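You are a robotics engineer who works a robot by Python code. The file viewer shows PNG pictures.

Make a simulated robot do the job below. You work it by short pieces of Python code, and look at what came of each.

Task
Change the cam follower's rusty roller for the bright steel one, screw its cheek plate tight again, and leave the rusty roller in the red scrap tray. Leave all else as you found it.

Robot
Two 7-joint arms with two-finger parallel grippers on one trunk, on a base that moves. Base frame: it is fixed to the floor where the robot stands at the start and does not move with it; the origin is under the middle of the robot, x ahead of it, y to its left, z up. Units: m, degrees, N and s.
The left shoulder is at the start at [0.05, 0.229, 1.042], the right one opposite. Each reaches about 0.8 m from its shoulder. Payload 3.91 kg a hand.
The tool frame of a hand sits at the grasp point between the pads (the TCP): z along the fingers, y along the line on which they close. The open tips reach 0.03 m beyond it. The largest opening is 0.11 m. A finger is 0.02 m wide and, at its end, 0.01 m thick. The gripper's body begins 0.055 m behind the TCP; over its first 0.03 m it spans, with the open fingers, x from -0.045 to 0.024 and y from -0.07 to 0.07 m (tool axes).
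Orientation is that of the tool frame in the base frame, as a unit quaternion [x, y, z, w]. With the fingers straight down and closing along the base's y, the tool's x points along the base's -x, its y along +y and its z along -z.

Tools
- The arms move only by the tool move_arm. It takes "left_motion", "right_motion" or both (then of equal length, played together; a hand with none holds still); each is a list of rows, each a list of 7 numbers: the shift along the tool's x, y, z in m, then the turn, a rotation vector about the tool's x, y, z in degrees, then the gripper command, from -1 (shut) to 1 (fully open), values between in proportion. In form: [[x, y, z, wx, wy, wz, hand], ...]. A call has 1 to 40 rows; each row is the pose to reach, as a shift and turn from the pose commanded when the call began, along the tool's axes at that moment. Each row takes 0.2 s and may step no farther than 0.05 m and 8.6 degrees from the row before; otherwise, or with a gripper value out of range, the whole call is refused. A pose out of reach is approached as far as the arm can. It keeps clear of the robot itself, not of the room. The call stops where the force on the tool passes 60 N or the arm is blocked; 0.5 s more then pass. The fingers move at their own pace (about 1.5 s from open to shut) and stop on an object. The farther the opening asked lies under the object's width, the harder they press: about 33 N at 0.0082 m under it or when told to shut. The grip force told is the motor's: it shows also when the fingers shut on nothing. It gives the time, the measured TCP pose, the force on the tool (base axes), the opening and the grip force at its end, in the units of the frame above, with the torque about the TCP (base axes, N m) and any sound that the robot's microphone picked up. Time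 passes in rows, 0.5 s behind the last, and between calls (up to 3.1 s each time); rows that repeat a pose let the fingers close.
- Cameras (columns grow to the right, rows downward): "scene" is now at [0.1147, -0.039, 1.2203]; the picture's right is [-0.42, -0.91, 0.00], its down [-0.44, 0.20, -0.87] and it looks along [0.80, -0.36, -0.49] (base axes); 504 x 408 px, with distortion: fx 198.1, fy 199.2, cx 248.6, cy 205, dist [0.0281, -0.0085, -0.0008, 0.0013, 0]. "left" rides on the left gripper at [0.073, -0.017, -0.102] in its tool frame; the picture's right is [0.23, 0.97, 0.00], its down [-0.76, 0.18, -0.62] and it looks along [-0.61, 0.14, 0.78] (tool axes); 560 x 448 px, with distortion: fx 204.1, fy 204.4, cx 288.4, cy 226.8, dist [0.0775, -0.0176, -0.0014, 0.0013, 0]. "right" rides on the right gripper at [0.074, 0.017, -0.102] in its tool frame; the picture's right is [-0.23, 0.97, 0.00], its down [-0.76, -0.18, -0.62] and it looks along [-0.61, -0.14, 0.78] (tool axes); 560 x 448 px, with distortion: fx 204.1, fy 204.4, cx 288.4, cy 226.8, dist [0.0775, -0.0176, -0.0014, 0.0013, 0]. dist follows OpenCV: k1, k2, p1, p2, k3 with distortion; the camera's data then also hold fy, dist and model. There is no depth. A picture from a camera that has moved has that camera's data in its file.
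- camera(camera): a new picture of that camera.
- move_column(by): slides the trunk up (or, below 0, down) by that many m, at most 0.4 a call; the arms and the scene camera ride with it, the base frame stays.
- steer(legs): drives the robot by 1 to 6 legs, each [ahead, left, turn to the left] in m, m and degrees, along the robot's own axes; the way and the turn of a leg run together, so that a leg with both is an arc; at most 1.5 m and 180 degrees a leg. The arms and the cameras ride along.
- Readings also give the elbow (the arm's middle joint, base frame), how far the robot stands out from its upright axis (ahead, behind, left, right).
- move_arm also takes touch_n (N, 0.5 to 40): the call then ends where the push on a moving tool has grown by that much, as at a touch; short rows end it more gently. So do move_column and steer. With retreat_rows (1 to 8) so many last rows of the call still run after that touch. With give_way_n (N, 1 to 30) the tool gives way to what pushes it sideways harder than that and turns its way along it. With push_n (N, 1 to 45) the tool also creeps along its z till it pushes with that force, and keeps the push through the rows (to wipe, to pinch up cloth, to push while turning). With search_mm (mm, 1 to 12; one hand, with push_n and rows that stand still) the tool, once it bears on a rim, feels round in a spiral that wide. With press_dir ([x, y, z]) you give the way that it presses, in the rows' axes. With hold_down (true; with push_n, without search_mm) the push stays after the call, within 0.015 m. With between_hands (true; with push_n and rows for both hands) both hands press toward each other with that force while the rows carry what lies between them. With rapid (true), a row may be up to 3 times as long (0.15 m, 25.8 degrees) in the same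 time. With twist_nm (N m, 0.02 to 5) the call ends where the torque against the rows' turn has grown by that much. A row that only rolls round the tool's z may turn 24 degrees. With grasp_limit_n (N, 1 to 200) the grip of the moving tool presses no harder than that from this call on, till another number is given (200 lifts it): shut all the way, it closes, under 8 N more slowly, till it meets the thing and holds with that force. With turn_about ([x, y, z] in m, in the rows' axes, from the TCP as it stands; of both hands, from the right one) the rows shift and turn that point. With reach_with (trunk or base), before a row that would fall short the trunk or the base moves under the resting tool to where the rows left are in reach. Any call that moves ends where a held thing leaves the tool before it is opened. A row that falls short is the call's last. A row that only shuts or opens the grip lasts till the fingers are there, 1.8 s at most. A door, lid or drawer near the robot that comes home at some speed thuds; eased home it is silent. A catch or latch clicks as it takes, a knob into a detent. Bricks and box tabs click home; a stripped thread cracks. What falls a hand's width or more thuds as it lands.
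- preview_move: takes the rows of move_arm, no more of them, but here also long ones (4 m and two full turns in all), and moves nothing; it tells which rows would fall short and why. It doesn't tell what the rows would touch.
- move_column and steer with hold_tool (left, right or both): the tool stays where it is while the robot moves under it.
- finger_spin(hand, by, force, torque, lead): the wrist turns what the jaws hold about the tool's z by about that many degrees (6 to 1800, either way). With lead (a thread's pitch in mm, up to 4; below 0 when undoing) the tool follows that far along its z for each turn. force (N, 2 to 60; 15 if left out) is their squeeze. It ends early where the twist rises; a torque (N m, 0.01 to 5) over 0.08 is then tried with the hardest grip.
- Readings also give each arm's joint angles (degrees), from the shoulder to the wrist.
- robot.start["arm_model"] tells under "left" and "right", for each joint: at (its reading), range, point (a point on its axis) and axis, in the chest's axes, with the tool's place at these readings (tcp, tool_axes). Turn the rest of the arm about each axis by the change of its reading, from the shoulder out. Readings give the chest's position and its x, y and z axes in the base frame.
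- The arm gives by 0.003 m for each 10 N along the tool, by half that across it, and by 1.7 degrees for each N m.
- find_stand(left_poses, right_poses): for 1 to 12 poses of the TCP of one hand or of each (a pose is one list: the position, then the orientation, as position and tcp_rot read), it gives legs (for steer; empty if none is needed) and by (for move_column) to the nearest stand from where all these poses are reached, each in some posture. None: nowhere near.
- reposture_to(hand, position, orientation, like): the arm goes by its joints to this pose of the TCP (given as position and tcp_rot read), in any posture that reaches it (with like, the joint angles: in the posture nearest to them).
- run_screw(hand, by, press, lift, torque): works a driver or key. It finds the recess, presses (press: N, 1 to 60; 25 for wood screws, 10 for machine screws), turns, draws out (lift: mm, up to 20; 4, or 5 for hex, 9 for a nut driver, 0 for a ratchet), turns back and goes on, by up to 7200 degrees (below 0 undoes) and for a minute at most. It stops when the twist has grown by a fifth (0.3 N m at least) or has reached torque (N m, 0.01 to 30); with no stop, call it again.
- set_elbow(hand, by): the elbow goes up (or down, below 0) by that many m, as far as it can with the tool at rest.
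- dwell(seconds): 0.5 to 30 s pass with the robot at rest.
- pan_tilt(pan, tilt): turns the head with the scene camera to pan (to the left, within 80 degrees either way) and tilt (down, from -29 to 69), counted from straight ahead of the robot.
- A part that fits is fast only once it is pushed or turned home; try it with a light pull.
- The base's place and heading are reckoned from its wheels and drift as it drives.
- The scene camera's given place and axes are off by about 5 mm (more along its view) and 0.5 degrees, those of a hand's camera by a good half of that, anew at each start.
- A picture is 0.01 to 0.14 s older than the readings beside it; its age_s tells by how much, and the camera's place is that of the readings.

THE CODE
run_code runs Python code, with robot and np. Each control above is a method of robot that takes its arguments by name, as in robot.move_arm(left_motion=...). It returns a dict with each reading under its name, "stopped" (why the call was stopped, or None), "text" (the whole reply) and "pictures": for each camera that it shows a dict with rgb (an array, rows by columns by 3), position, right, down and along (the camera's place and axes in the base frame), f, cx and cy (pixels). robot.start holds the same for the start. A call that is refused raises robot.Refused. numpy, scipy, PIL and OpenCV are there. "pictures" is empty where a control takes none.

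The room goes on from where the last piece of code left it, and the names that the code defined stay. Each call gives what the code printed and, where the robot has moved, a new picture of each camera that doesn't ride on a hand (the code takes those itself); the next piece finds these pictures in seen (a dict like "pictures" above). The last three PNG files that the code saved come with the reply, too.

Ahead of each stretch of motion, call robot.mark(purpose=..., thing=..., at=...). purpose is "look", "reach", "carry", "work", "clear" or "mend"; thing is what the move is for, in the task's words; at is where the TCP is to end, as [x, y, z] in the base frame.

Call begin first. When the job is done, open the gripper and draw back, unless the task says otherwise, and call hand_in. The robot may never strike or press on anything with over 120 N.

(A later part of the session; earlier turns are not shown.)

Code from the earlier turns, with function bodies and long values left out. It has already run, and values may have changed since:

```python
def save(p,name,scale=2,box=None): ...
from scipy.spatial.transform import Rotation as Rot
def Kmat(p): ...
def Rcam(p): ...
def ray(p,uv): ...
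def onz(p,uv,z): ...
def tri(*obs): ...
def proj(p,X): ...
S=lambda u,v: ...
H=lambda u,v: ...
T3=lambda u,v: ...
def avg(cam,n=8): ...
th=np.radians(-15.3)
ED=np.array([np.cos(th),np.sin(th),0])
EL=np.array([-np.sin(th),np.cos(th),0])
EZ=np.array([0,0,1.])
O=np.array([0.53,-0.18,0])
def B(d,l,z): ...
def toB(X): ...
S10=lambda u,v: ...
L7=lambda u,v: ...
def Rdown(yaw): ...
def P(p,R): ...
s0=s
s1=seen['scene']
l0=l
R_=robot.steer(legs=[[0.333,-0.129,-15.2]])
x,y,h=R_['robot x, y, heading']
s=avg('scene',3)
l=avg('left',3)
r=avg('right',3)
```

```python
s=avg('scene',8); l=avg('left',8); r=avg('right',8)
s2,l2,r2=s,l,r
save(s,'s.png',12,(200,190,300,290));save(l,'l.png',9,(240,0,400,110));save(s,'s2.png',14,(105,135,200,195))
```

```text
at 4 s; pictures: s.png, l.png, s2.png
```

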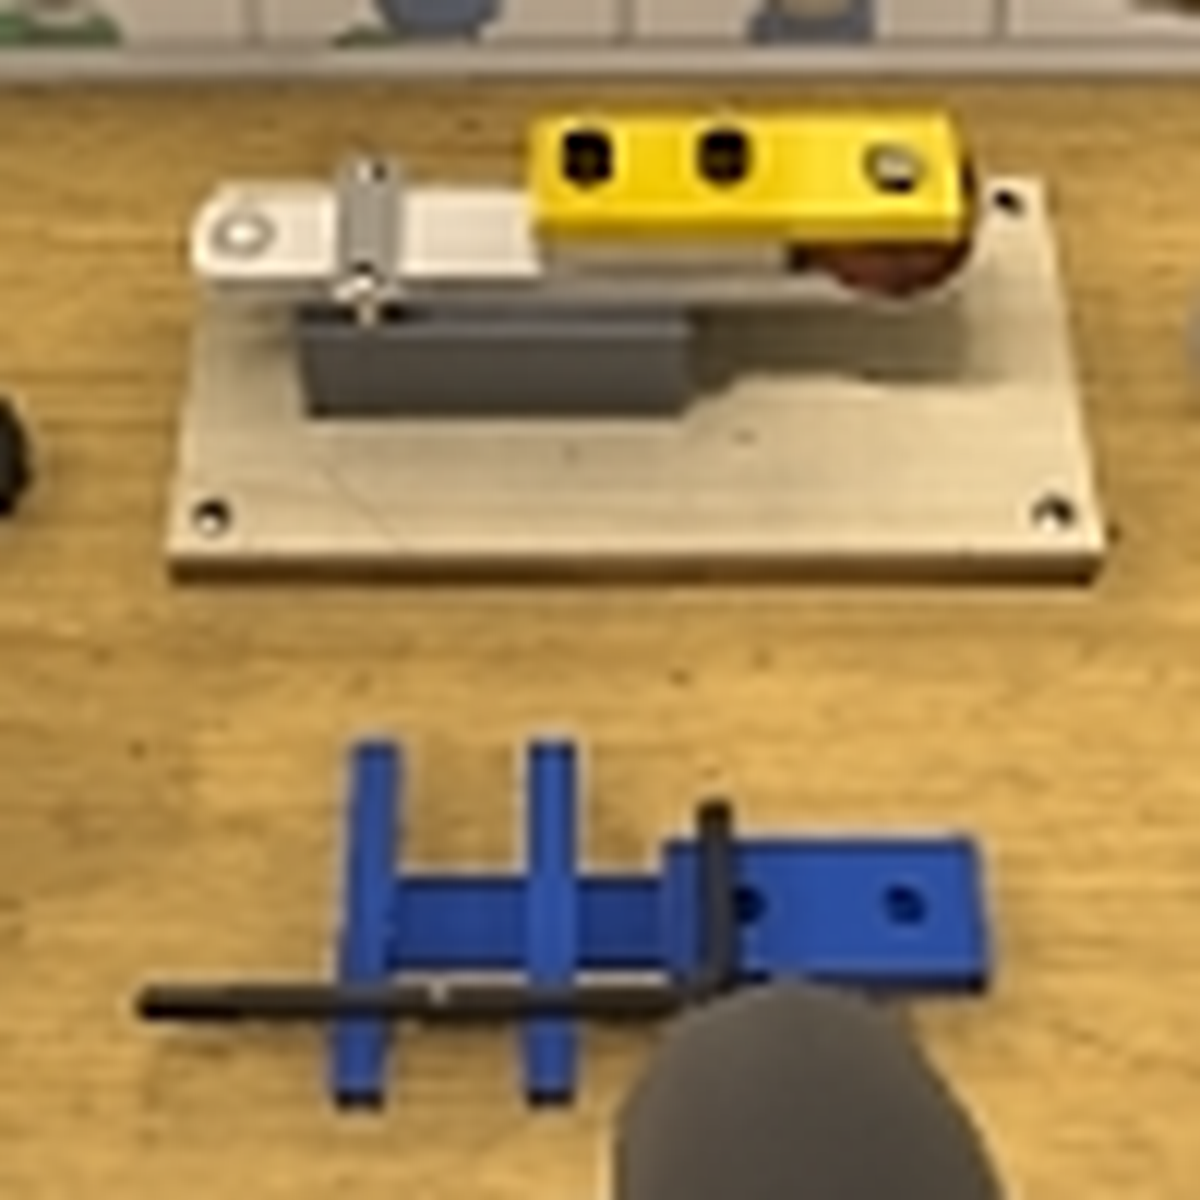

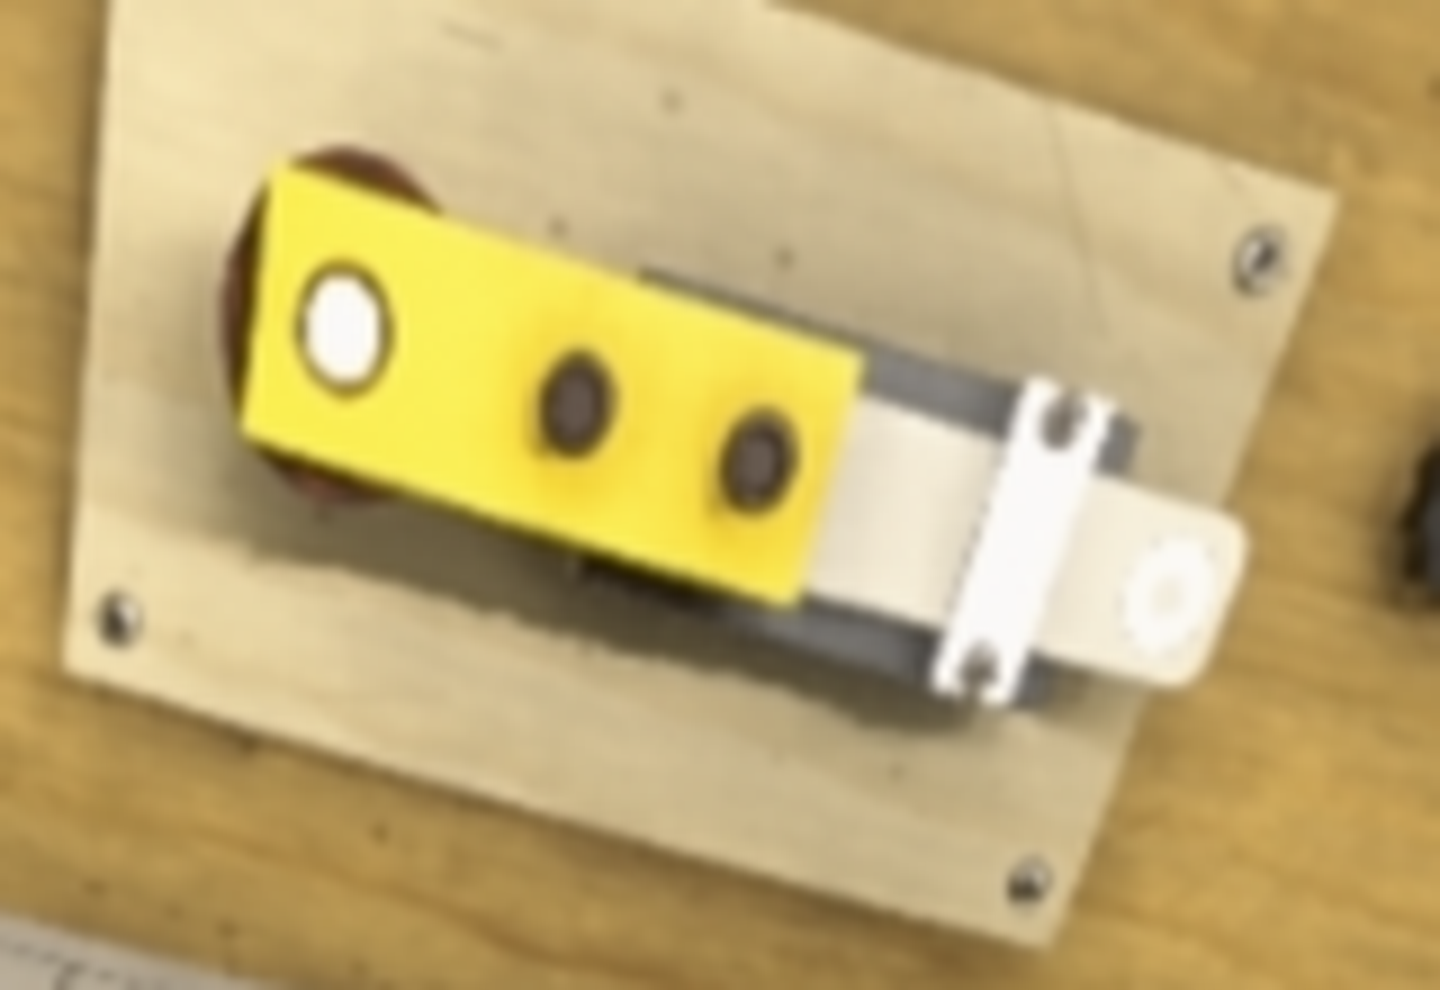

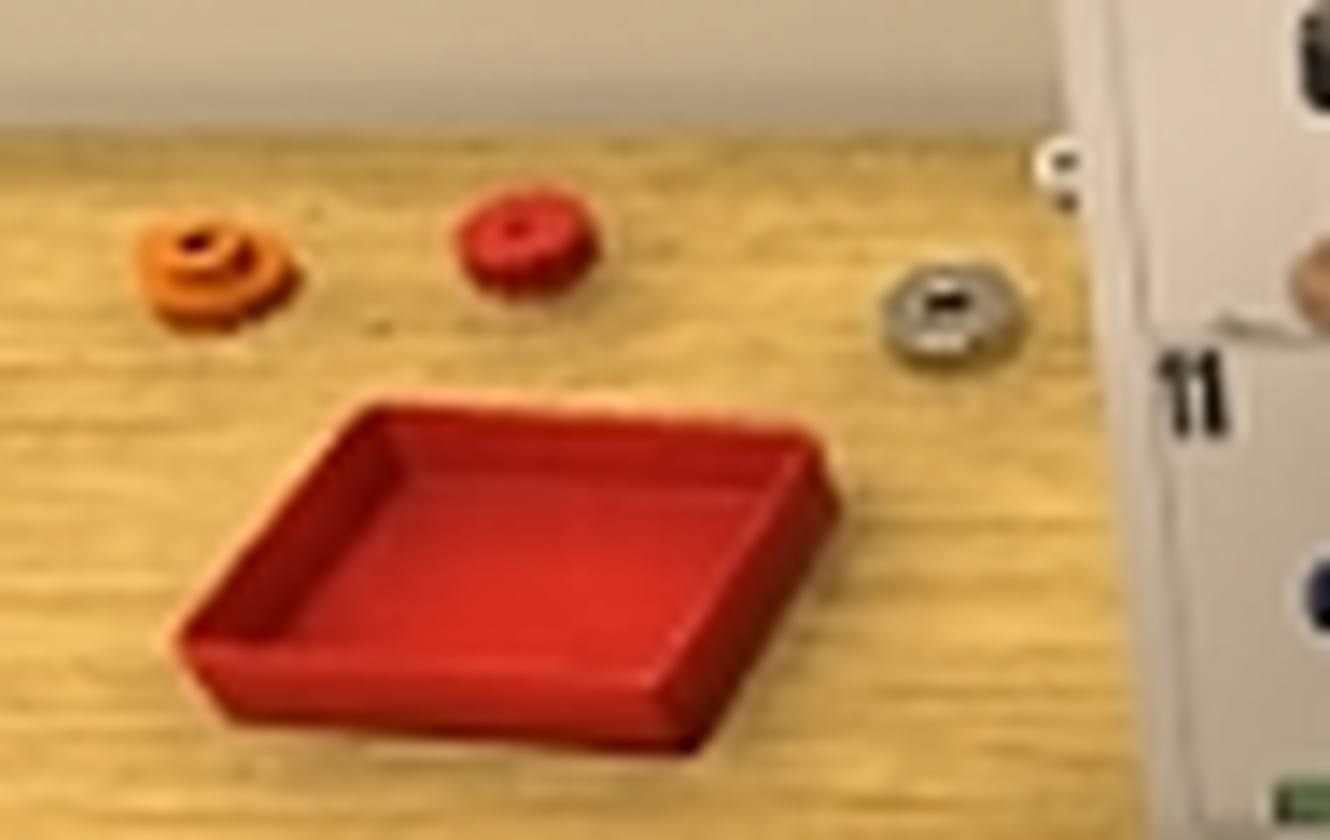

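```python
def CR(x0,y0,k): return lambda u,v:(x0+u/k-.5,y0+v/k-.5)
A=CR(200,190,12);Lc=CR(240,0,9)
for n,a,b in (('screwL',(587,150),(758,461)),('screwR',(723,148),(577,403)),('pin',(893,163),(345,328)),('bFL',(210,517),(1259,260)),('bBR',(1008,200),(118,617)),('plFL',(534,218),(864,354)),('plFR',(964,216),(274,163)),('plBL',(534,115),(799,606)),('plBR',(950,112),(243,433)),('cFL',(167,552),(1340,196)),('cBR',(1045,178),(63,668)),('piv',(242,232),(1168,594))):
    x,e=tri((s,A(*a)),(l,Lc(*b))); print(n,toB(x),e)
print('bBR',[toB(v) if i==0 else v for i,v in enumerate(tri((r,H(979,295)),(l,Lc(118,617)),(s,A(1008,200))))])
print('bFR',[toB(v) if i==0 else v for i,v in enumerate(tri((r,H(1025,174)),(s,A(1053,513))))])
for n,a,b in (('tip',(138,1003),(880,370)),('corner',(718,1000),(482,188)),('short',(714,800),(468,303)),('hole',(903,905),(332,177))):
    x,e=tri((s,A(*a)),(l0,L7(*b))); print(n,toB(x),e,toB(onz(s,A(*a),.825)))
C=CR(105,135,14)
for z in (.815,.825): print('roller',toB(onz(s,C(946,303),z)),toB(onz(s,C(880,315),z)),toB(onz(s,C(1025,315),z)))
print(toB(tri((s,C(946,303)),(s0,CR(75,175,10)(1095,162)))[0]))
for uv in ((178,640),(375,405),(812,432),(657,690)): print(toB(onz(s,C(*uv),.835)))
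```

```text
screwL [ 0.1777 -0.0425  0.888 ] [0.0058 0.0058]
screwR [ 0.1778 -0.0663  0.8879] [0.0056 0.0056]
pin [ 0.1779 -0.0962  0.8836] [0.0056 0.0056]
bFL [0.1408 0.0261 0.831 ] [0.0059 0.0059]
bBR [ 0.215  -0.1273  0.8318] [0.0057 0.0057]
plFL [ 0.1655 -0.033   0.8843] [0.0062 0.0062]
plFR [ 0.1663 -0.1074  0.8826] [0.0057 0.0057]
plBL [ 0.1895 -0.0324  0.8848] [0.0064 0.0064]
plBR [ 0.1901 -0.1073  0.8835] [0.0058 0.0058]
cFL [0.133  0.0332 0.8318] [0.0062 0.0062]
cBR [ 0.2235 -0.1359  0.829 ] [0.0061 0.0061]
piv [0.1774 0.0201 0.8677] [0.0062 0.0062]
bBR [array([ 0.2112, -0.1259,  0.8352]), array([0.0043, 0.0063, 0.0063])]
bFR [array([ 0.1325, -0.1302,  0.8414]), array([0.0005, 0.0005])]
tip [0.0638 0.0278 0.8052] [0.0033 0.0033] [0.0519 0.0228 0.825 ]
corner [ 0.0641 -0.0689  0.8066] [0.0037 0.0037] [ 0.0524 -0.0689  0.825 ]
short [ 0.0992 -0.07    0.8064] [0.0026 0.0026] [ 0.0867 -0.0695  0.825 ]
hole [ 0.081  -0.1016  0.8052] [0.0032 0.0032] [ 0.0683 -0.0996  0.825 ]
roller [0.4465 0.201  0.815 ] [0.4416 0.215  0.815 ] [0.4418 0.1816 0.815 ]
roller [0.4318 0.1944 0.825 ] [0.4271 0.208  0.825 ] [0.4273 0.1755 0.825 ]
[0.4007 0.1806 0.8467]
[0.3047 0.3058 0.835 ]
[0.3793 0.2975 0.835 ]
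[0.3708 0.2038 0.835 ]
[0.291 0.21  0.835]
at 4 s; pictures: none, as the robot has not moved
```

```python
ST=dict(R_)
def upd(res):
    global ST
    if 'left_position' in res: ST=dict(res)
    return res
def pose(h): return np.array(ST[h+'_position'],float),Rot.from_quat(ST[h+'_tcp_rot'])
RB=Rot.from_matrix(np.array([ED,EL,EZ]).T)
G={'left':1.0,'right':1.0}
def gw(w): return float(np.clip(w/0.11*2-1,-1,1))
from scipy.interpolate import PchipInterpolator
from scipy.spatial.transform import Slerp
def path(h,wps,n=None,v=0.04,w=7.5,g=None,ease=True):
    # wps: list of (pos,Rot); smooth rows through them
    p0,R0=pose(h); ps=[p0]+[np.array(a[0],float) for a in wps]; Rs=[R0]+[a[1] for a in wps]
    c=[0]
    for i in range(1,len(ps)):
        c.append(c[-1]+max(np.linalg.norm(ps[i]-ps[i-1])/v,np.degrees((Rs[i-1].inv()*Rs[i]).magnitude())/w,1e-3))
    c=np.array(c); T=c[-1]
    if n is None: n=int(np.ceil(T+(1.5 if ease else 0)))
    sp=np.ones(n)
    if ease and n>=3: sp[0]=.55; sp[-1]=.35; sp[-2]=.8 if n>3 else 1
    t=np.minimum(np.cumsum(sp)/sp.sum()*T,T)
    f=PchipInterpolator(c,toB(np.array(ps))); sl=Slerp(c,Rot.concatenate(Rs))
    g=G[h] if g is None else g
    rows=[]
    for ti in t:
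        rows.append([*map(float,R0.inv().apply(B(*f(ti))-p0)),*map(float,(R0.inv()*sl(ti)).as_rotvec(degrees=True)),float(g)])
    return rows
def rep(res,hs=('left','right')):
    print('t',res.get('clock'),'stopped',res.get('stopped'))
    for h in hs:
        p,R=pose(h); M=(RB.inv()*R).as_matrix()
        print(h,toB(p),'x',M[:,0],'z',M[:,2],'w',ST[h+'_gripper_width'],ST[h+'_gripper_force'],'F',RB.inv().apply(ST[h+'_wrist_force']).round(1),'M',RB.inv().apply(ST[h+'_moment']).round(2),'\n   q',ST[h+'_joint angles'],'elbow',toB(ST[h+'_elbow']))
    known=('clock','left_','right_','trunk travel','robot x','stands out','chest','head pan')
    for ln in res['text'].split('\n'):
        if not ln.startswith(known) : print('  >>',ln)
def mv(h,rows,**k):
    res=upd(robot.move_arm(**{h+'_motion':rows},**k)); G[h]=rows[-1][6]; rep(res,(h,)); return res
def mark(p,t,at): robot.mark(purpose=p,thing=t,at=[float(a) for a in at])
PICS={}
def snap(cam,name,n=6):
    p=avg(cam,n); p['cam']=cam; p['st']={k:v for k,v in ST.items() if k!='pictures'}
    if cam!='scene': p['tp'],p['tR']=pose(cam)
    PICS[name]=p; return p
snap('left','l2');snap('right','r2');snap('scene','s2')
print(ST['left_tcp_rot'],ST['left_position'])
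rows=path('left',[(B(.16,-.02,.97),Rdown(-55)),(B(.055,.01,.90),Rdown(-90)),(B(.055,.01,.85),Rdown(-90))])
print(len(rows),robot.preview_move(left_motion=rows)['text'])
save(l2,'l.png',6,(130,140,250,270));save(l2,'l2.png',6,(330,180,450,310))
```

```text
[0.131, 0.991, -0.001, 0.0] [0.7699, -0.3056, 1.1034]
15 every row is in reach
at 4 s; pictures: scene, l.png, l2.png
```

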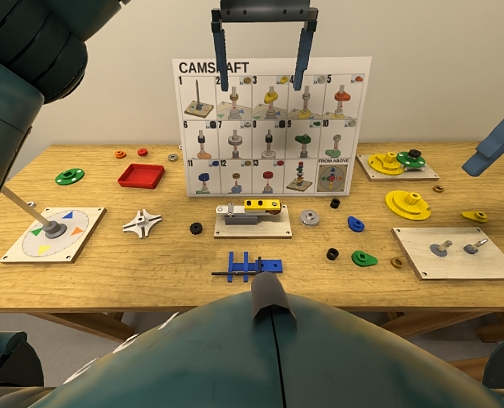

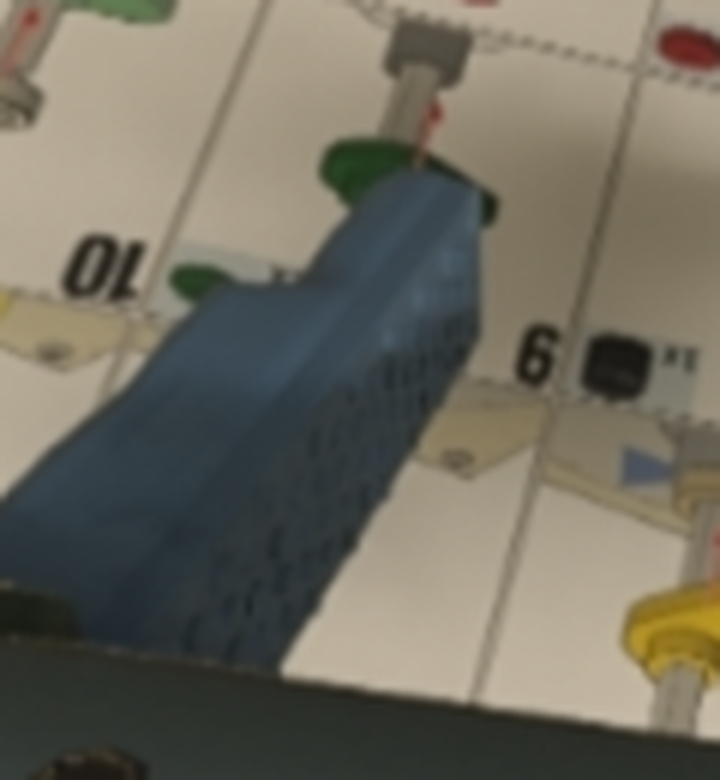

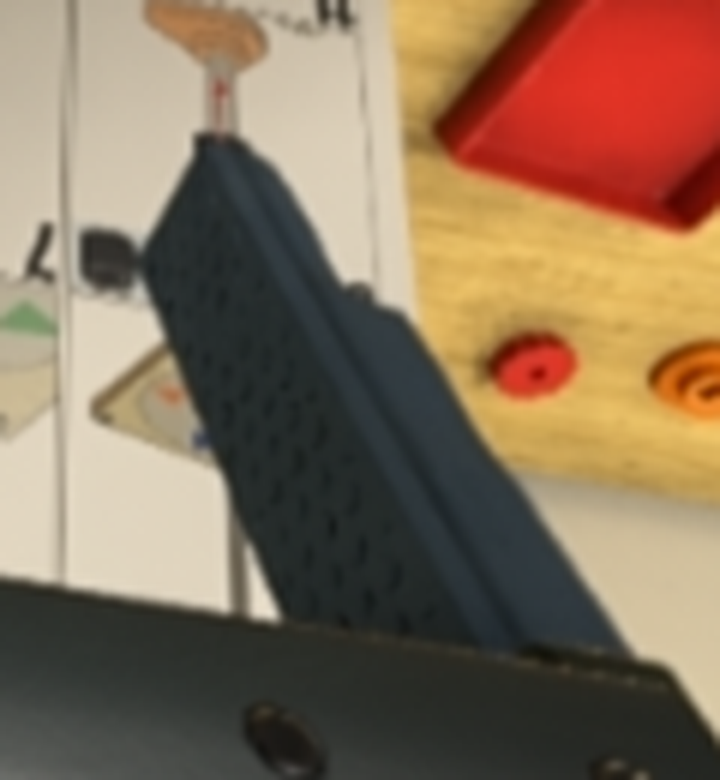

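```python
def tproj(p,X): return proj(p,p['tp']+p['tR'].apply(X))
p=PICS['l2']
print(tproj(p,[[.01,-.055,.03],[-.01,-.055,.03],[.01,.055,.03],[-.01,.055,.03]]))
print([CR(130,140,6)(480,190),CR(130,140,6)(482,335),CR(330,180,6)(197,137),CR(330,180,6)(140,262)])
mark('reach','hex key',B(.055,.01,.86))
mv('left',path('left',[(B(.15,-.02,.975),Rdown(-60))],g=gw(.03)))
snap('left','l3'); save(PICS['l3'],'l.png',2.5)
mv('left',path('left',[(B(.055,.01,.905),Rdown(-90))]))
snap('left','l4'); save(PICS['l4'],'l2.png',2.5)
snap('scene','s4'); save(PICS['s4'],'s.png',2.5)
```

```text
[[209.632  162.6142]
 [210.0705 189.4141]
 [363.9221 196.1056]
 [352.2989 217.6685]]
[(209.5, 171.16666666666666), (209.83333333333331, 195.33333333333334), (362.3333333333333, 202.33333333333334), (352.8333333333333, 223.16666666666666)]
t 6.3 stopped None
left [ 0.1509 -0.0201  0.9747] x [-0.499   0.8666  0.0019] z [-0.0045 -0.0003 -1.    ] w 0.0299 0.1 F [-0.2  0.5 -0.1] M [0.02 0.01 0.02] 
   q [105.5, 21.5, -83.8, 107.2, 107.6, -96.8, 27.4] elbow [0.1199 0.2762 1.1236]
  >> left joints allow a turn about the tool's z of: [200.0, -180.0]
t 7.9 stopped None
left [0.0547 0.0098 0.9056] x [-0.0005  1.      0.0051] z [ 0.0064  0.0051 -1.    ] w 0.0299 0.0 F [ 0.6  0.3 -0.5] M [ 0.02  0.01 -0.04] 
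   q [98.9, 26.9, -85.9, 132.4, 101.0, -90.9, 15.8] elbow [0.1174 0.3012 1.0883]
  >> left joints allow a turn about the tool's z of: [190.0, -160.0]
at 8 s; pictures: scene, l.png, l2.png, s.png
```

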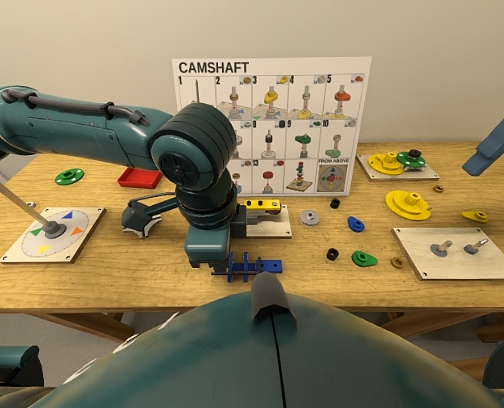

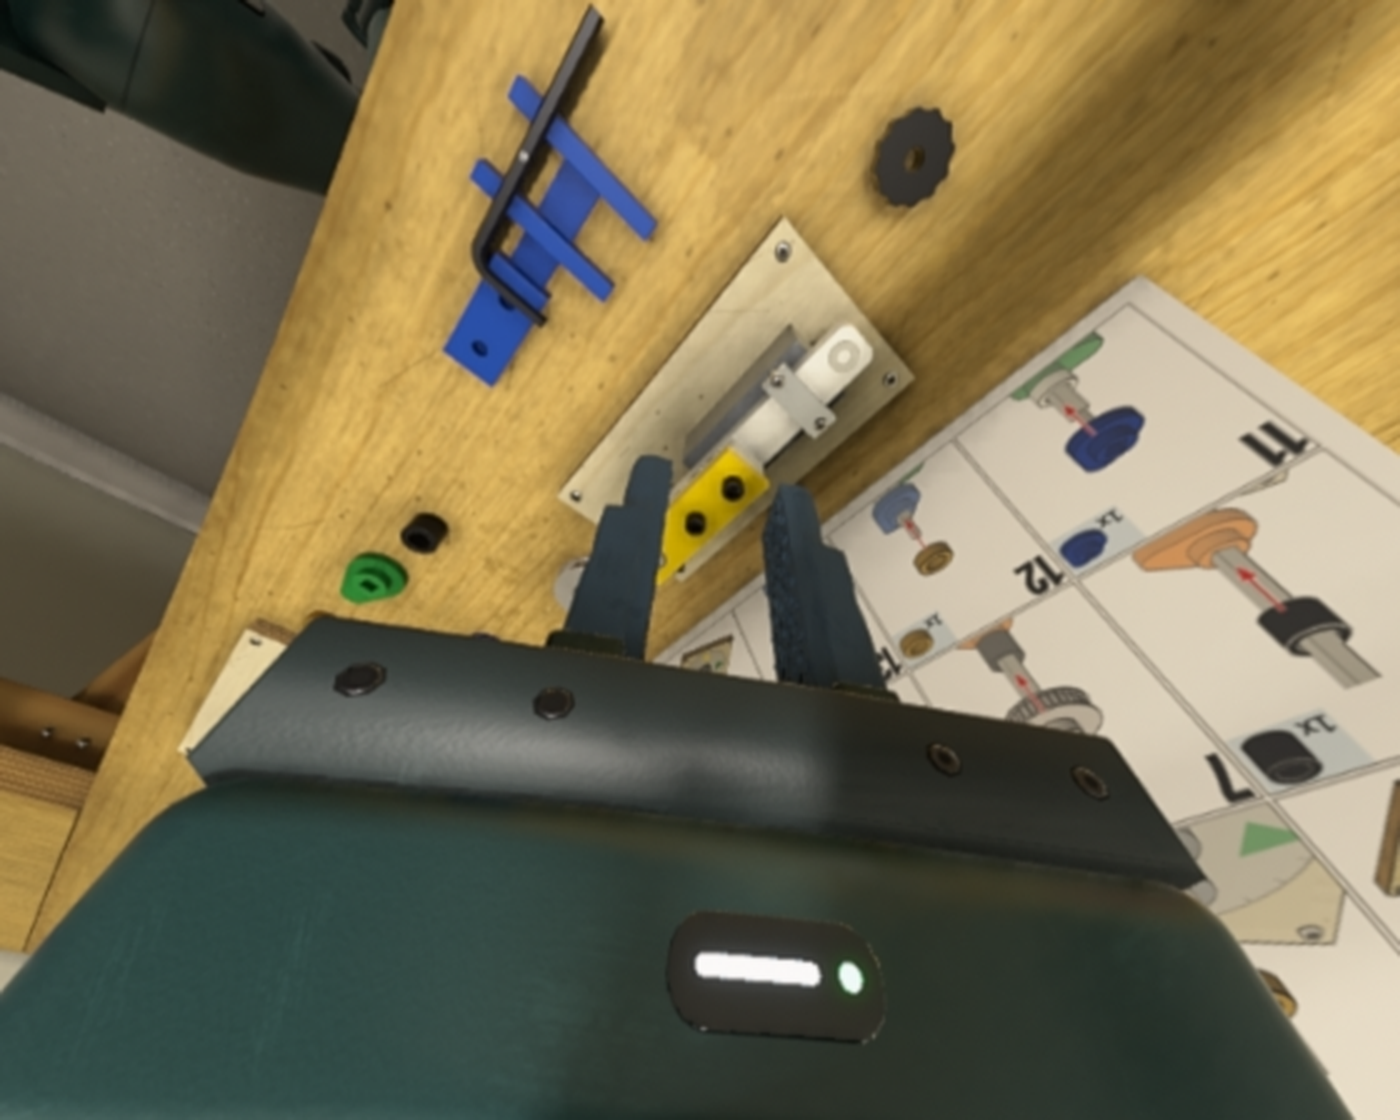

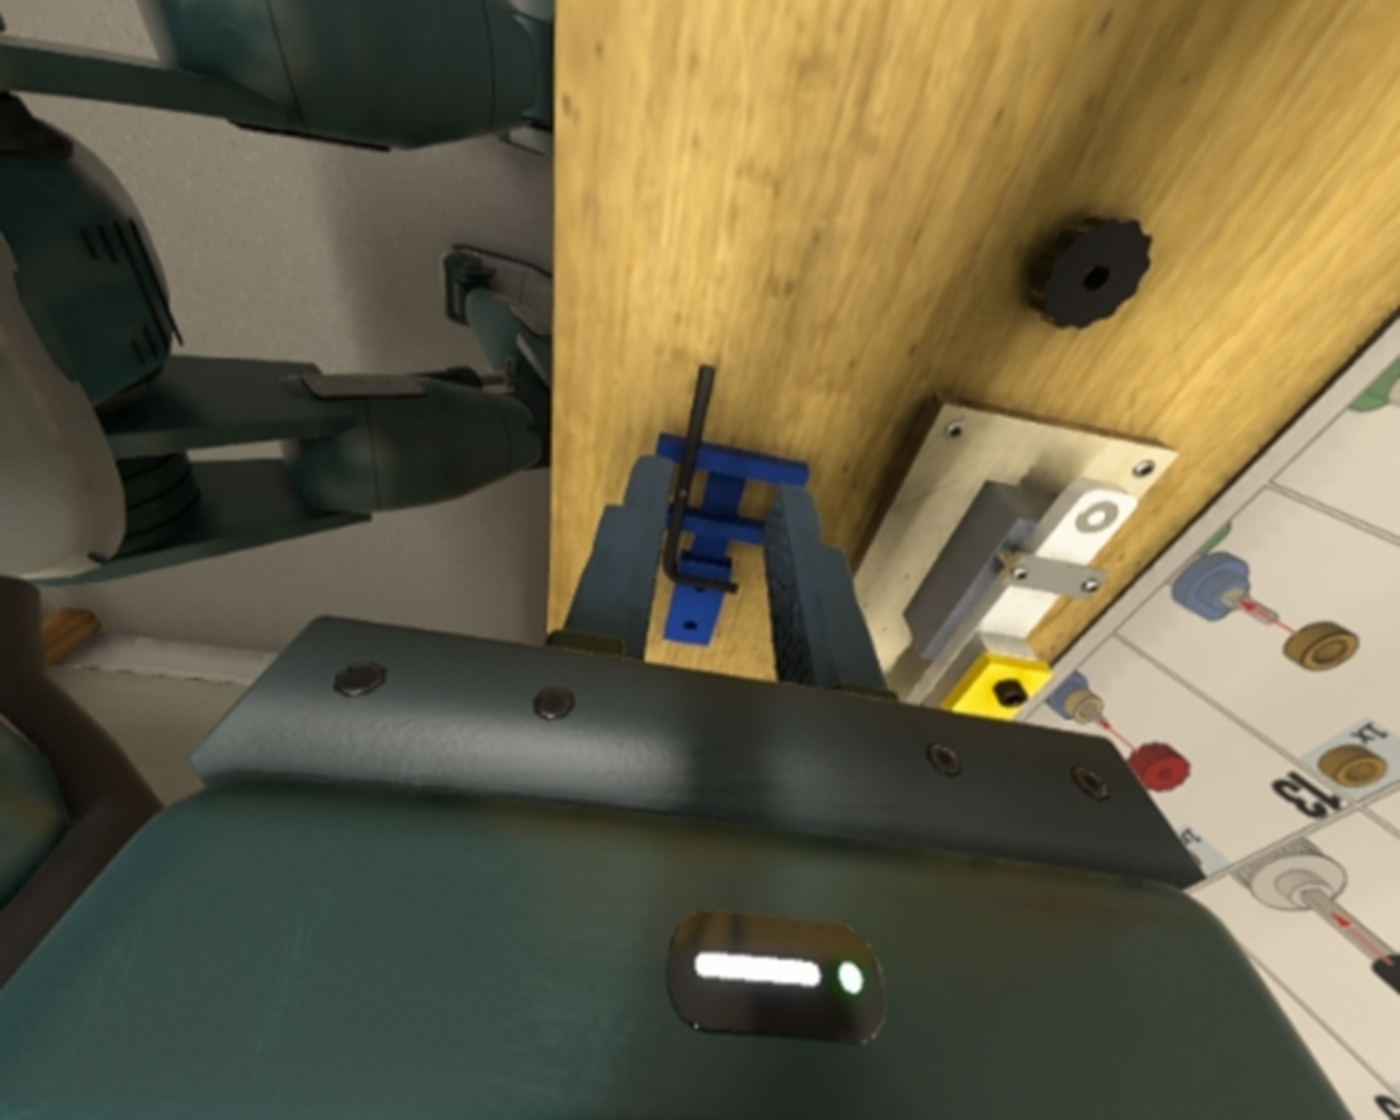

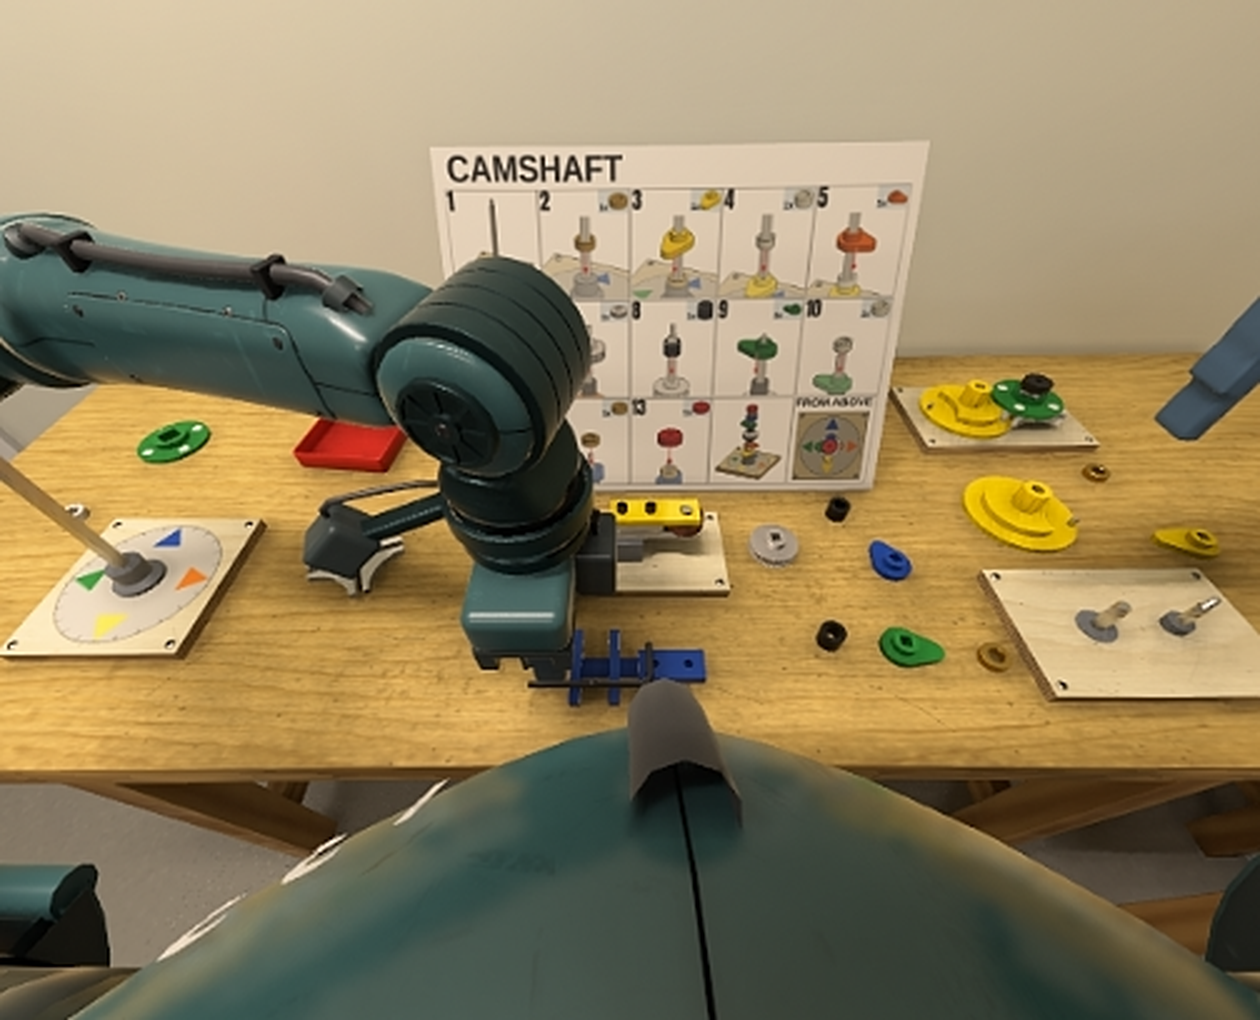

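```python
save(PICS['l3'],'l.png',8,(160,0,290,165));save(PICS['l3'],'l2.png',8,(215,75,380,245));save(PICS['l4'],'l3.png',6,(250,135,490,300))
```

```text
at 8 s; pictures: l.png, l2.png, l3.png
```

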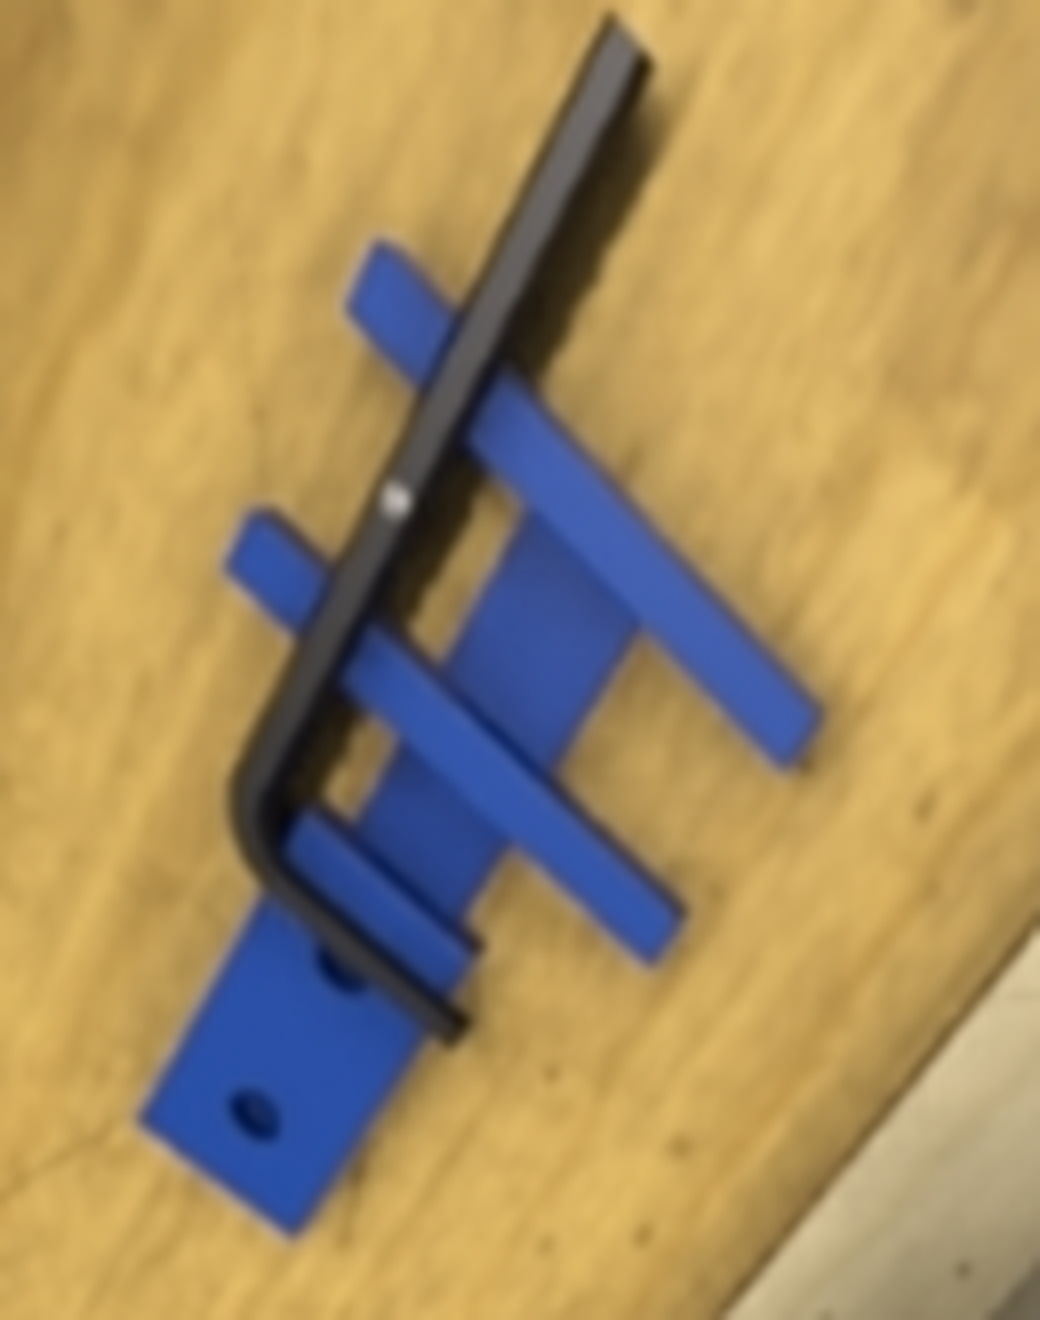

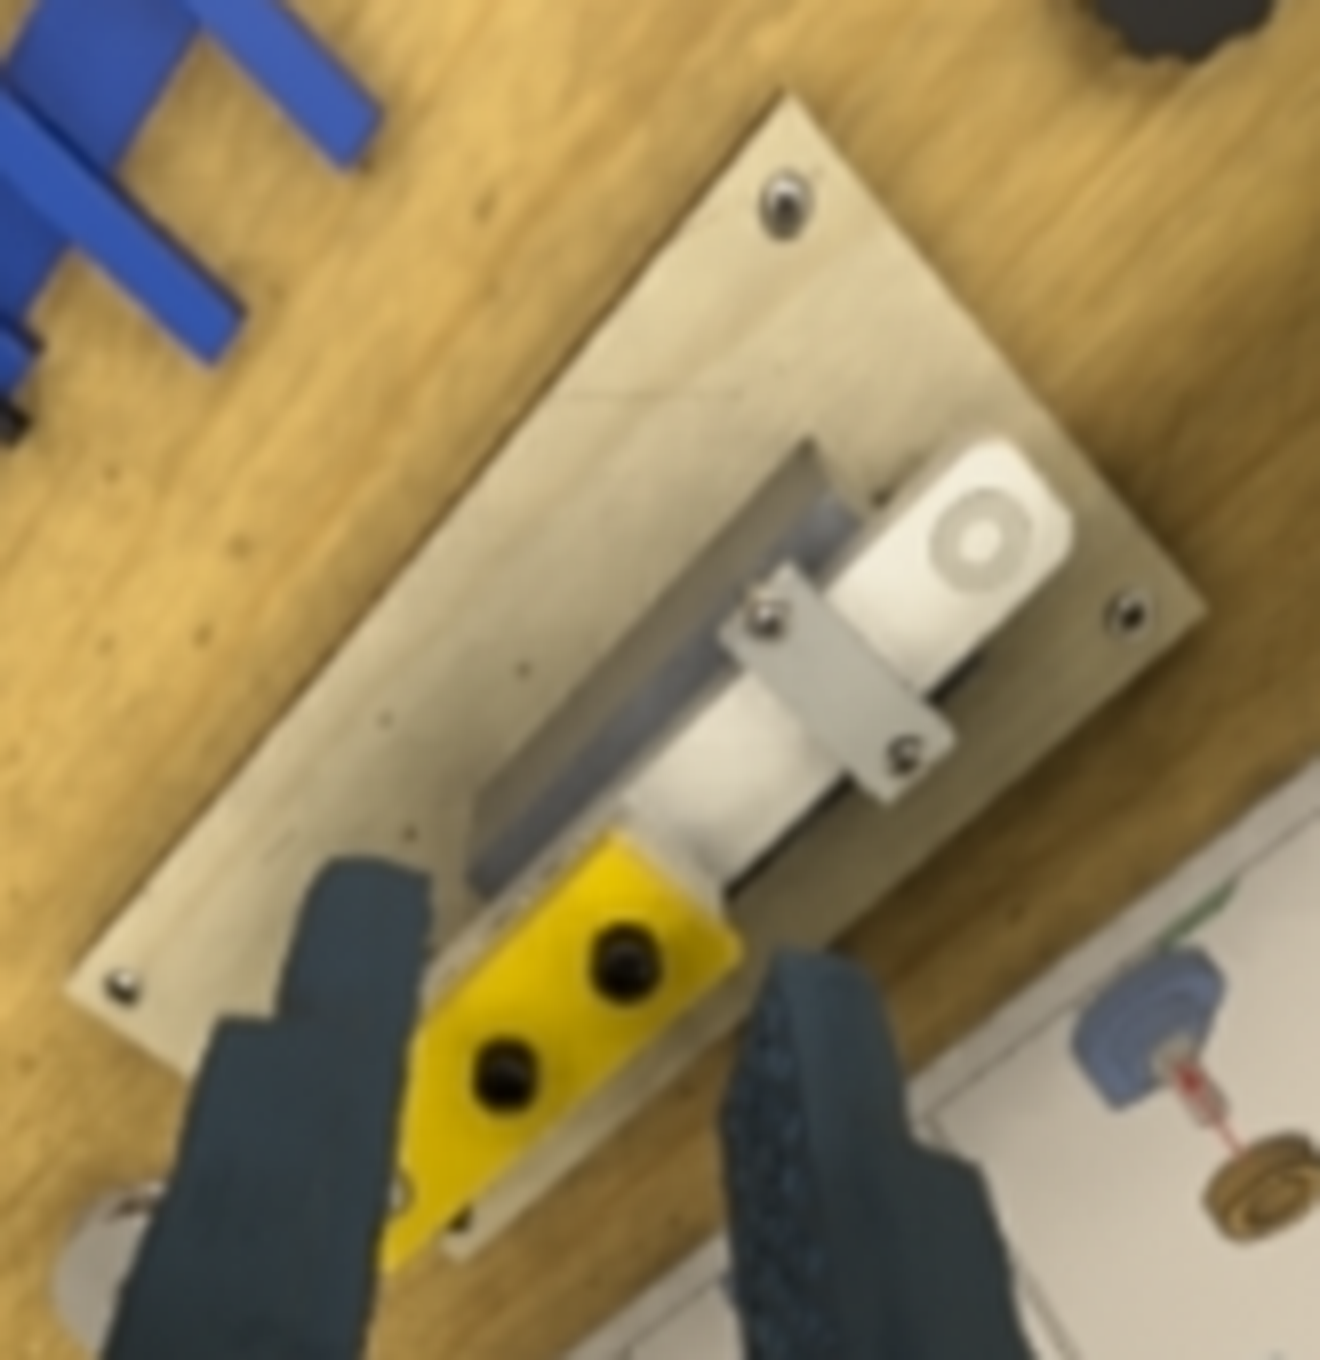

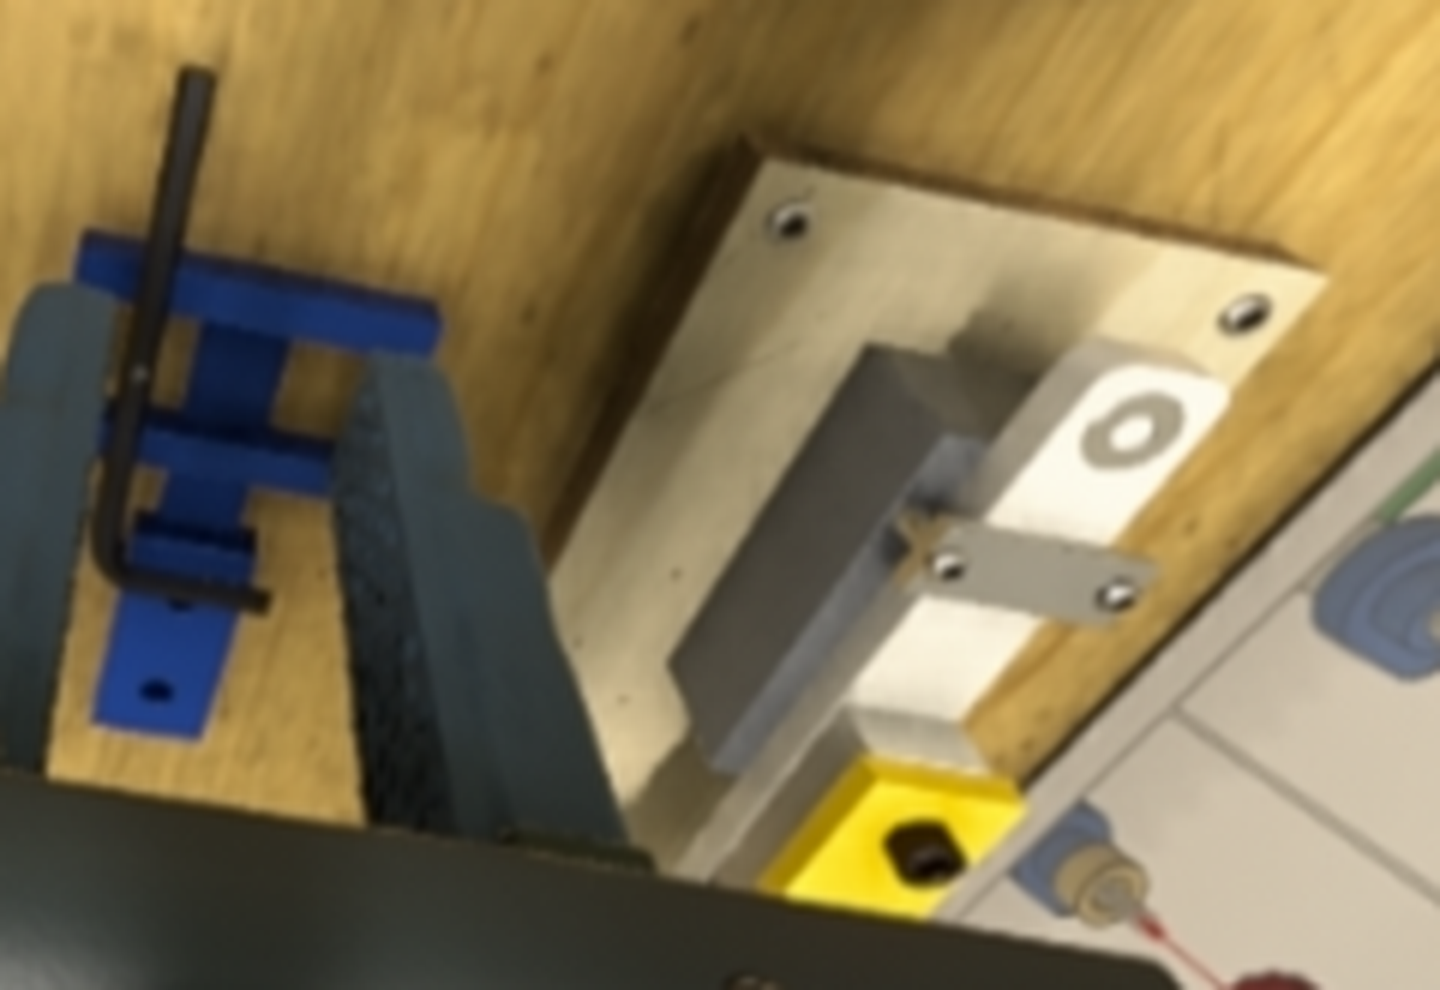

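```python
from scipy.optimize import least_squares
OBS={}
def add(pic,cr,**k):
    for n,uv in k.items(): OBS.setdefault(n,{})[pic]=cr(*uv)
add('s2',CR(200,190,12),scL=(587,150),scR=(723,148),pin=(893,163),bFL=(210,517),bBR=(1008,200),bFR=(1053,513),plFL=(534,218),plFR=(964,216),plBL=(534,115),plBR=(950,112),cFL=(167,552),cBR=(1045,178),cFR=(1105,548),piv=(242,232),h2=(903,905),ktip=(138,1003),kshort=(714,800),kdot=(438,994))
add('l2',CR(240,0,9),scL=(758,461),scR=(577,403),pin=(345,328),bFL=(1259,260),bBR=(118,617),bBL=(1028,882),plFL=(864,354),plFR=(274,163),plBL=(799,606),plBR=(243,433),cFL=(1340,196),cBR=(63,668),cBL=(1047,948),piv=(1168,594),sp1=(672,100),sp2=(784,257),sp3=(558,227))
add('l3',CR(160,0,8),ktip=(632,38),kdot=(396,498),h2=(254,1115),kshort=(462,1032),rFR=(138,1120),rBR=(293,1240),b1BL=(822,717),b1BR=(787,772),b2BL=(684,920),b2BR=(652,968),b1FR=(345,308),b1FL=(380,240),t1=(681,1146),t2=(642,1235),t3=(551,1073),t4=(925,805))
add('l3',CR(215,75,8),cFL=(790,88),cBL=(1210,606),cFR=(65,990),bFL=(785,205),bBL=(1127,613),bFR=(121,985),piv=(981,540),plFL=(613,835),plBL=(744,945),scL=(627,969),scR=(505,1080),sp1=(385,718),sp2=(522,669),sp3=(409,832),cBR=(458,1260))
add('l4',CR(250,135,6),ktip=(198,72),kdot=(139,373),h2=(155,690),kshort=(270,602),rFR=(93,722),rBR=(202,740),cFL=(766,158),cBL=(1329,277),bFL=(788,222),bBL=(1245,314),piv=(1132,430),plFL=(872,782),plBL=(1027,803),scL=(933,861),sp2=(676,574),sp3=(623,699),sp1=(577,640),t4=(545,63))
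del OBS['t4']['l4']
H25=CR(0,0,2.5)
add('l2',H25,knob=(1022,137),cardBL=(978,352),cardBR=(322,172),gdisc=(523,63),gen=(1210,237),trFR=(1077,424))
add('l3',H25,knob=(914,158),cardBL=(1142,277),green=(369,585))
add('l4',H25,knob=(1097,277))
add('s2',CR(0,0,3),knob=(587,684),cardBL=(562,590),cardBR=(1047,585),gdisc=(932,648),gen=(423,656),green=(1088,768),g1=(1273,821),g2=(1195,692),g3=(1436,691),blue=(1072,672))
add('r2',CR(0,0,2),bBR=(979,295),bFR=(1025,174),gdisc=(905,278),green=(794,135),g1=(616,116),g2=(637,286),g3=(428,336),blue=(748,286))
FING=[('l2',[.01,-.055,.03],CR(130,140,6)(480,185)),('l2',[-.01,-.055,.03],CR(130,140,6)(482,338)),('l2',[.01,.055,.03],CR(330,180,6)(199,135)),('l2',[-.01,.055,.03],CR(330,180,6)(140,262)),
      ('l3',[.01,-.015,.03],CR(215,75,8)(432,878)),('l3',[.01,.015,.03],CR(215,75,8)(776,948)),('l3',[-.01,.015,.03],CR(215,75,8)(720,1120))]
CAL={c:np.zeros(6) for c in ('scene','left','right')}; PADJ={}; PTS={}
def corr(p,c=None,a=None):
    c=CAL[p['cam']] if c is None else c
    if a is not None: c=c+a
    R=Rcam(p); U,_,Vt=np.linalg.svd(R); R=U@Vt
    q=dict(p); q['position']=np.array(p['position'])+R@c[:3]; R2=R@Rot.from_rotvec(c[3:]).as_matrix()
    q['right'],q['down'],q['along']=R2.T; return q
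def pc(n): return corr(PICS[n],a=PADJ.get(n))
def fproj(q,X):
    c=(np.atleast_2d(X)-q['position'])@Rcam(q); x=c[:,0]/c[:,2];y=c[:,1]/c[:,2];k1,k2,p1,p2,k3=q['dist'];r2=x*x+y*y;f=1+k1*r2+k2*r2*r2
    return np.c_[(x*f+2*p1*x*y+p2*(r2+2*x*x))*q['f']+q['cx'],(y*f+p1*(r2+2*y*y)+2*p2*x*y)*q['fy']+q['cy']]
def BA(fw=0.0,show=True):
    names=[n for n in OBS if len(OBS[n])>1]; pics=sorted({k for n in names for k in OBS[n]}); cams=list(CAL)
    X0=np.array([PTS[n] if n in PTS else tri(*[(pc(k),uv) for k,uv in OBS[n].items()])[0] for n in names])
    idx={k:[i for i,n in enumerate(names) if k in OBS[n]] for k in pics}; uvs={k:np.array([OBS[names[i]][k] for i in idx[k]]) for k in pics}
    sg={'scene':np.r_[.005,.005,.008,[.009]*3],'left':np.r_[[.003]*3,[.005]*3],'right':np.r_[[.003]*3,[.005]*3]}; sp=np.r_[[.0003]*3,[.001]*3]
    nc=18;npx=6*len(pics)
    def f(x,det=False):
        C={c:x[6*i:6*i+6] for i,c in enumerate(cams)}; X=x[nc+npx:].reshape(-1,3); out=[];D={};Q={}
        for j,k in enumerate(pics):
            a=x[nc+6*j:nc+6*j+6]; q=Q[k]=corr(PICS[k],C[PICS[k]['cam']],a); e=fproj(q,X[idx[k]])-uvs[k]; D[k]=e; out+= [e.ravel()/.35,a/sp]
        for c in cams: out.append(C[c]/sg[c])
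        fe=[fproj(corr(PICS[k],C[PICS[k]['cam']]),PICS[k]['tp']+PICS[k]['tR'].apply(T))[0]-uv for k,T,uv in FING]
        out.append(np.ravel(fe)*fw)
        return (D,fe) if det else np.concatenate(out)
    x0=np.r_[np.concatenate([CAL[c] for c in cams]),np.zeros(npx),X0.ravel()]
    so=least_squares(f,x0,x_scale=1e-3,loss='soft_l1',f_scale=2.5); x=so.x
    for i,c in enumerate(cams): CAL[c]=x[6*i:6*i+6]
    for j,k in enumerate(pics): PADJ[k]=x[nc+6*j:nc+6*j+6]
    for n,X in zip(names,x[nc+npx:].reshape(-1,3)): PTS[n]=X
    D,fe=f(x,True); sd=np.sqrt(np.diag(np.linalg.inv(so.jac.T@so.jac)))
    for i,c in enumerate(cams): print(c,(CAL[c][:3]*1e3).round(1),np.degrees(CAL[c][3:]).round(2),'sd',(sd[6*i:6*i+3]*1e3).round(1))
    for k in pics: print(k,'rms',np.sqrt((D[k]**2).mean()).round(2),[(names[i],e.round(1)) for i,e in zip(idx[k],D[k]) if abs(e).max()>.9])
    print('fing',np.round(fe,1).tolist())
    if show:
        for n in names:
            if show is True or n in show: print(n,toB(PTS[n]))
BA(0)
```

```text
scene [-9.1 -1.8 -2.4] [-0.05 -0.55  0.25] sd [1.8 2.7 2.1]
left [ 3.2 -1.5 -1.8] [ 0.16  0.06 -0.1 ] sd [1.  1.6 1.9]
right [4.  1.7 2.7] [-0.08  0.31  0.1 ] sd [2.3 2.1 2.2]
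l2 rms 0.15 []
l3 rms 0.2 []
l4 rms 0.16 []
r2 rms 0.12 []
s2 rms 0.27 [('gdisc', array([-0., -1.]))]
fing [[-3.7, -4.2], [-3.4, -3.5], [-4.2, -2.8], [-5.5, -2.9], [-0.6, -1.0], [-3.0, -1.1], [-3.3, -0.6]]
scL [ 0.1744 -0.0348  0.8928]
scR [ 0.1744 -0.0587  0.8925]
pin [ 0.1746 -0.0883  0.8886]
bFL [0.1372 0.0327 0.8361]
bBR [ 0.2114 -0.1192  0.8354]
bFR [ 0.1382 -0.1195  0.8345]
plFL [ 0.162  -0.0251  0.8881]
plFR [ 0.1632 -0.0993  0.8876]
plBL [ 0.1857 -0.0245  0.8877]
plBR [ 0.1867 -0.0991  0.8886]
cFL [0.1293 0.0406 0.8361]
cBR [ 0.2193 -0.1271  0.8342]
cFR [ 0.1315 -0.127   0.8344]
piv [0.1737 0.0273 0.8716]
h2 [ 0.066  -0.0862  0.8319]
ktip [0.0487 0.0342 0.8349]
kshort [ 0.0817 -0.0554  0.8357]
kdot [ 0.0491 -0.0122  0.8372]
bBL [0.21   0.0332 0.8362]
cBL [0.2178 0.041  0.8355]
sp1 [ 0.141  -0.052   0.8353]
sp2 [ 0.1513 -0.0321  0.8361]
sp3 [ 0.1556 -0.0639  0.8357]
rFR [ 0.055  -0.0982  0.832 ]
rBR [ 0.0781 -0.0988  0.8316]
knob [0.1513 0.0826 0.8382]
cardBL [0.2536 0.1241 0.8306]
cardBR [ 0.2564 -0.2886  0.8298]
gdisc [ 0.1833 -0.1756  0.84  ]
gen [0.1688 0.2061 0.8475]
green [ 0.0833 -0.2563  0.8363]
g1 [ 0.0503 -0.3555  0.8328]
g2 [ 0.1448 -0.3553  0.8334]
g3 [ 0.1456 -0.5217  0.8331]
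blue [ 0.1645 -0.2765  0.8321]
at 8 s; pictures: none, as the robot has not moved
```

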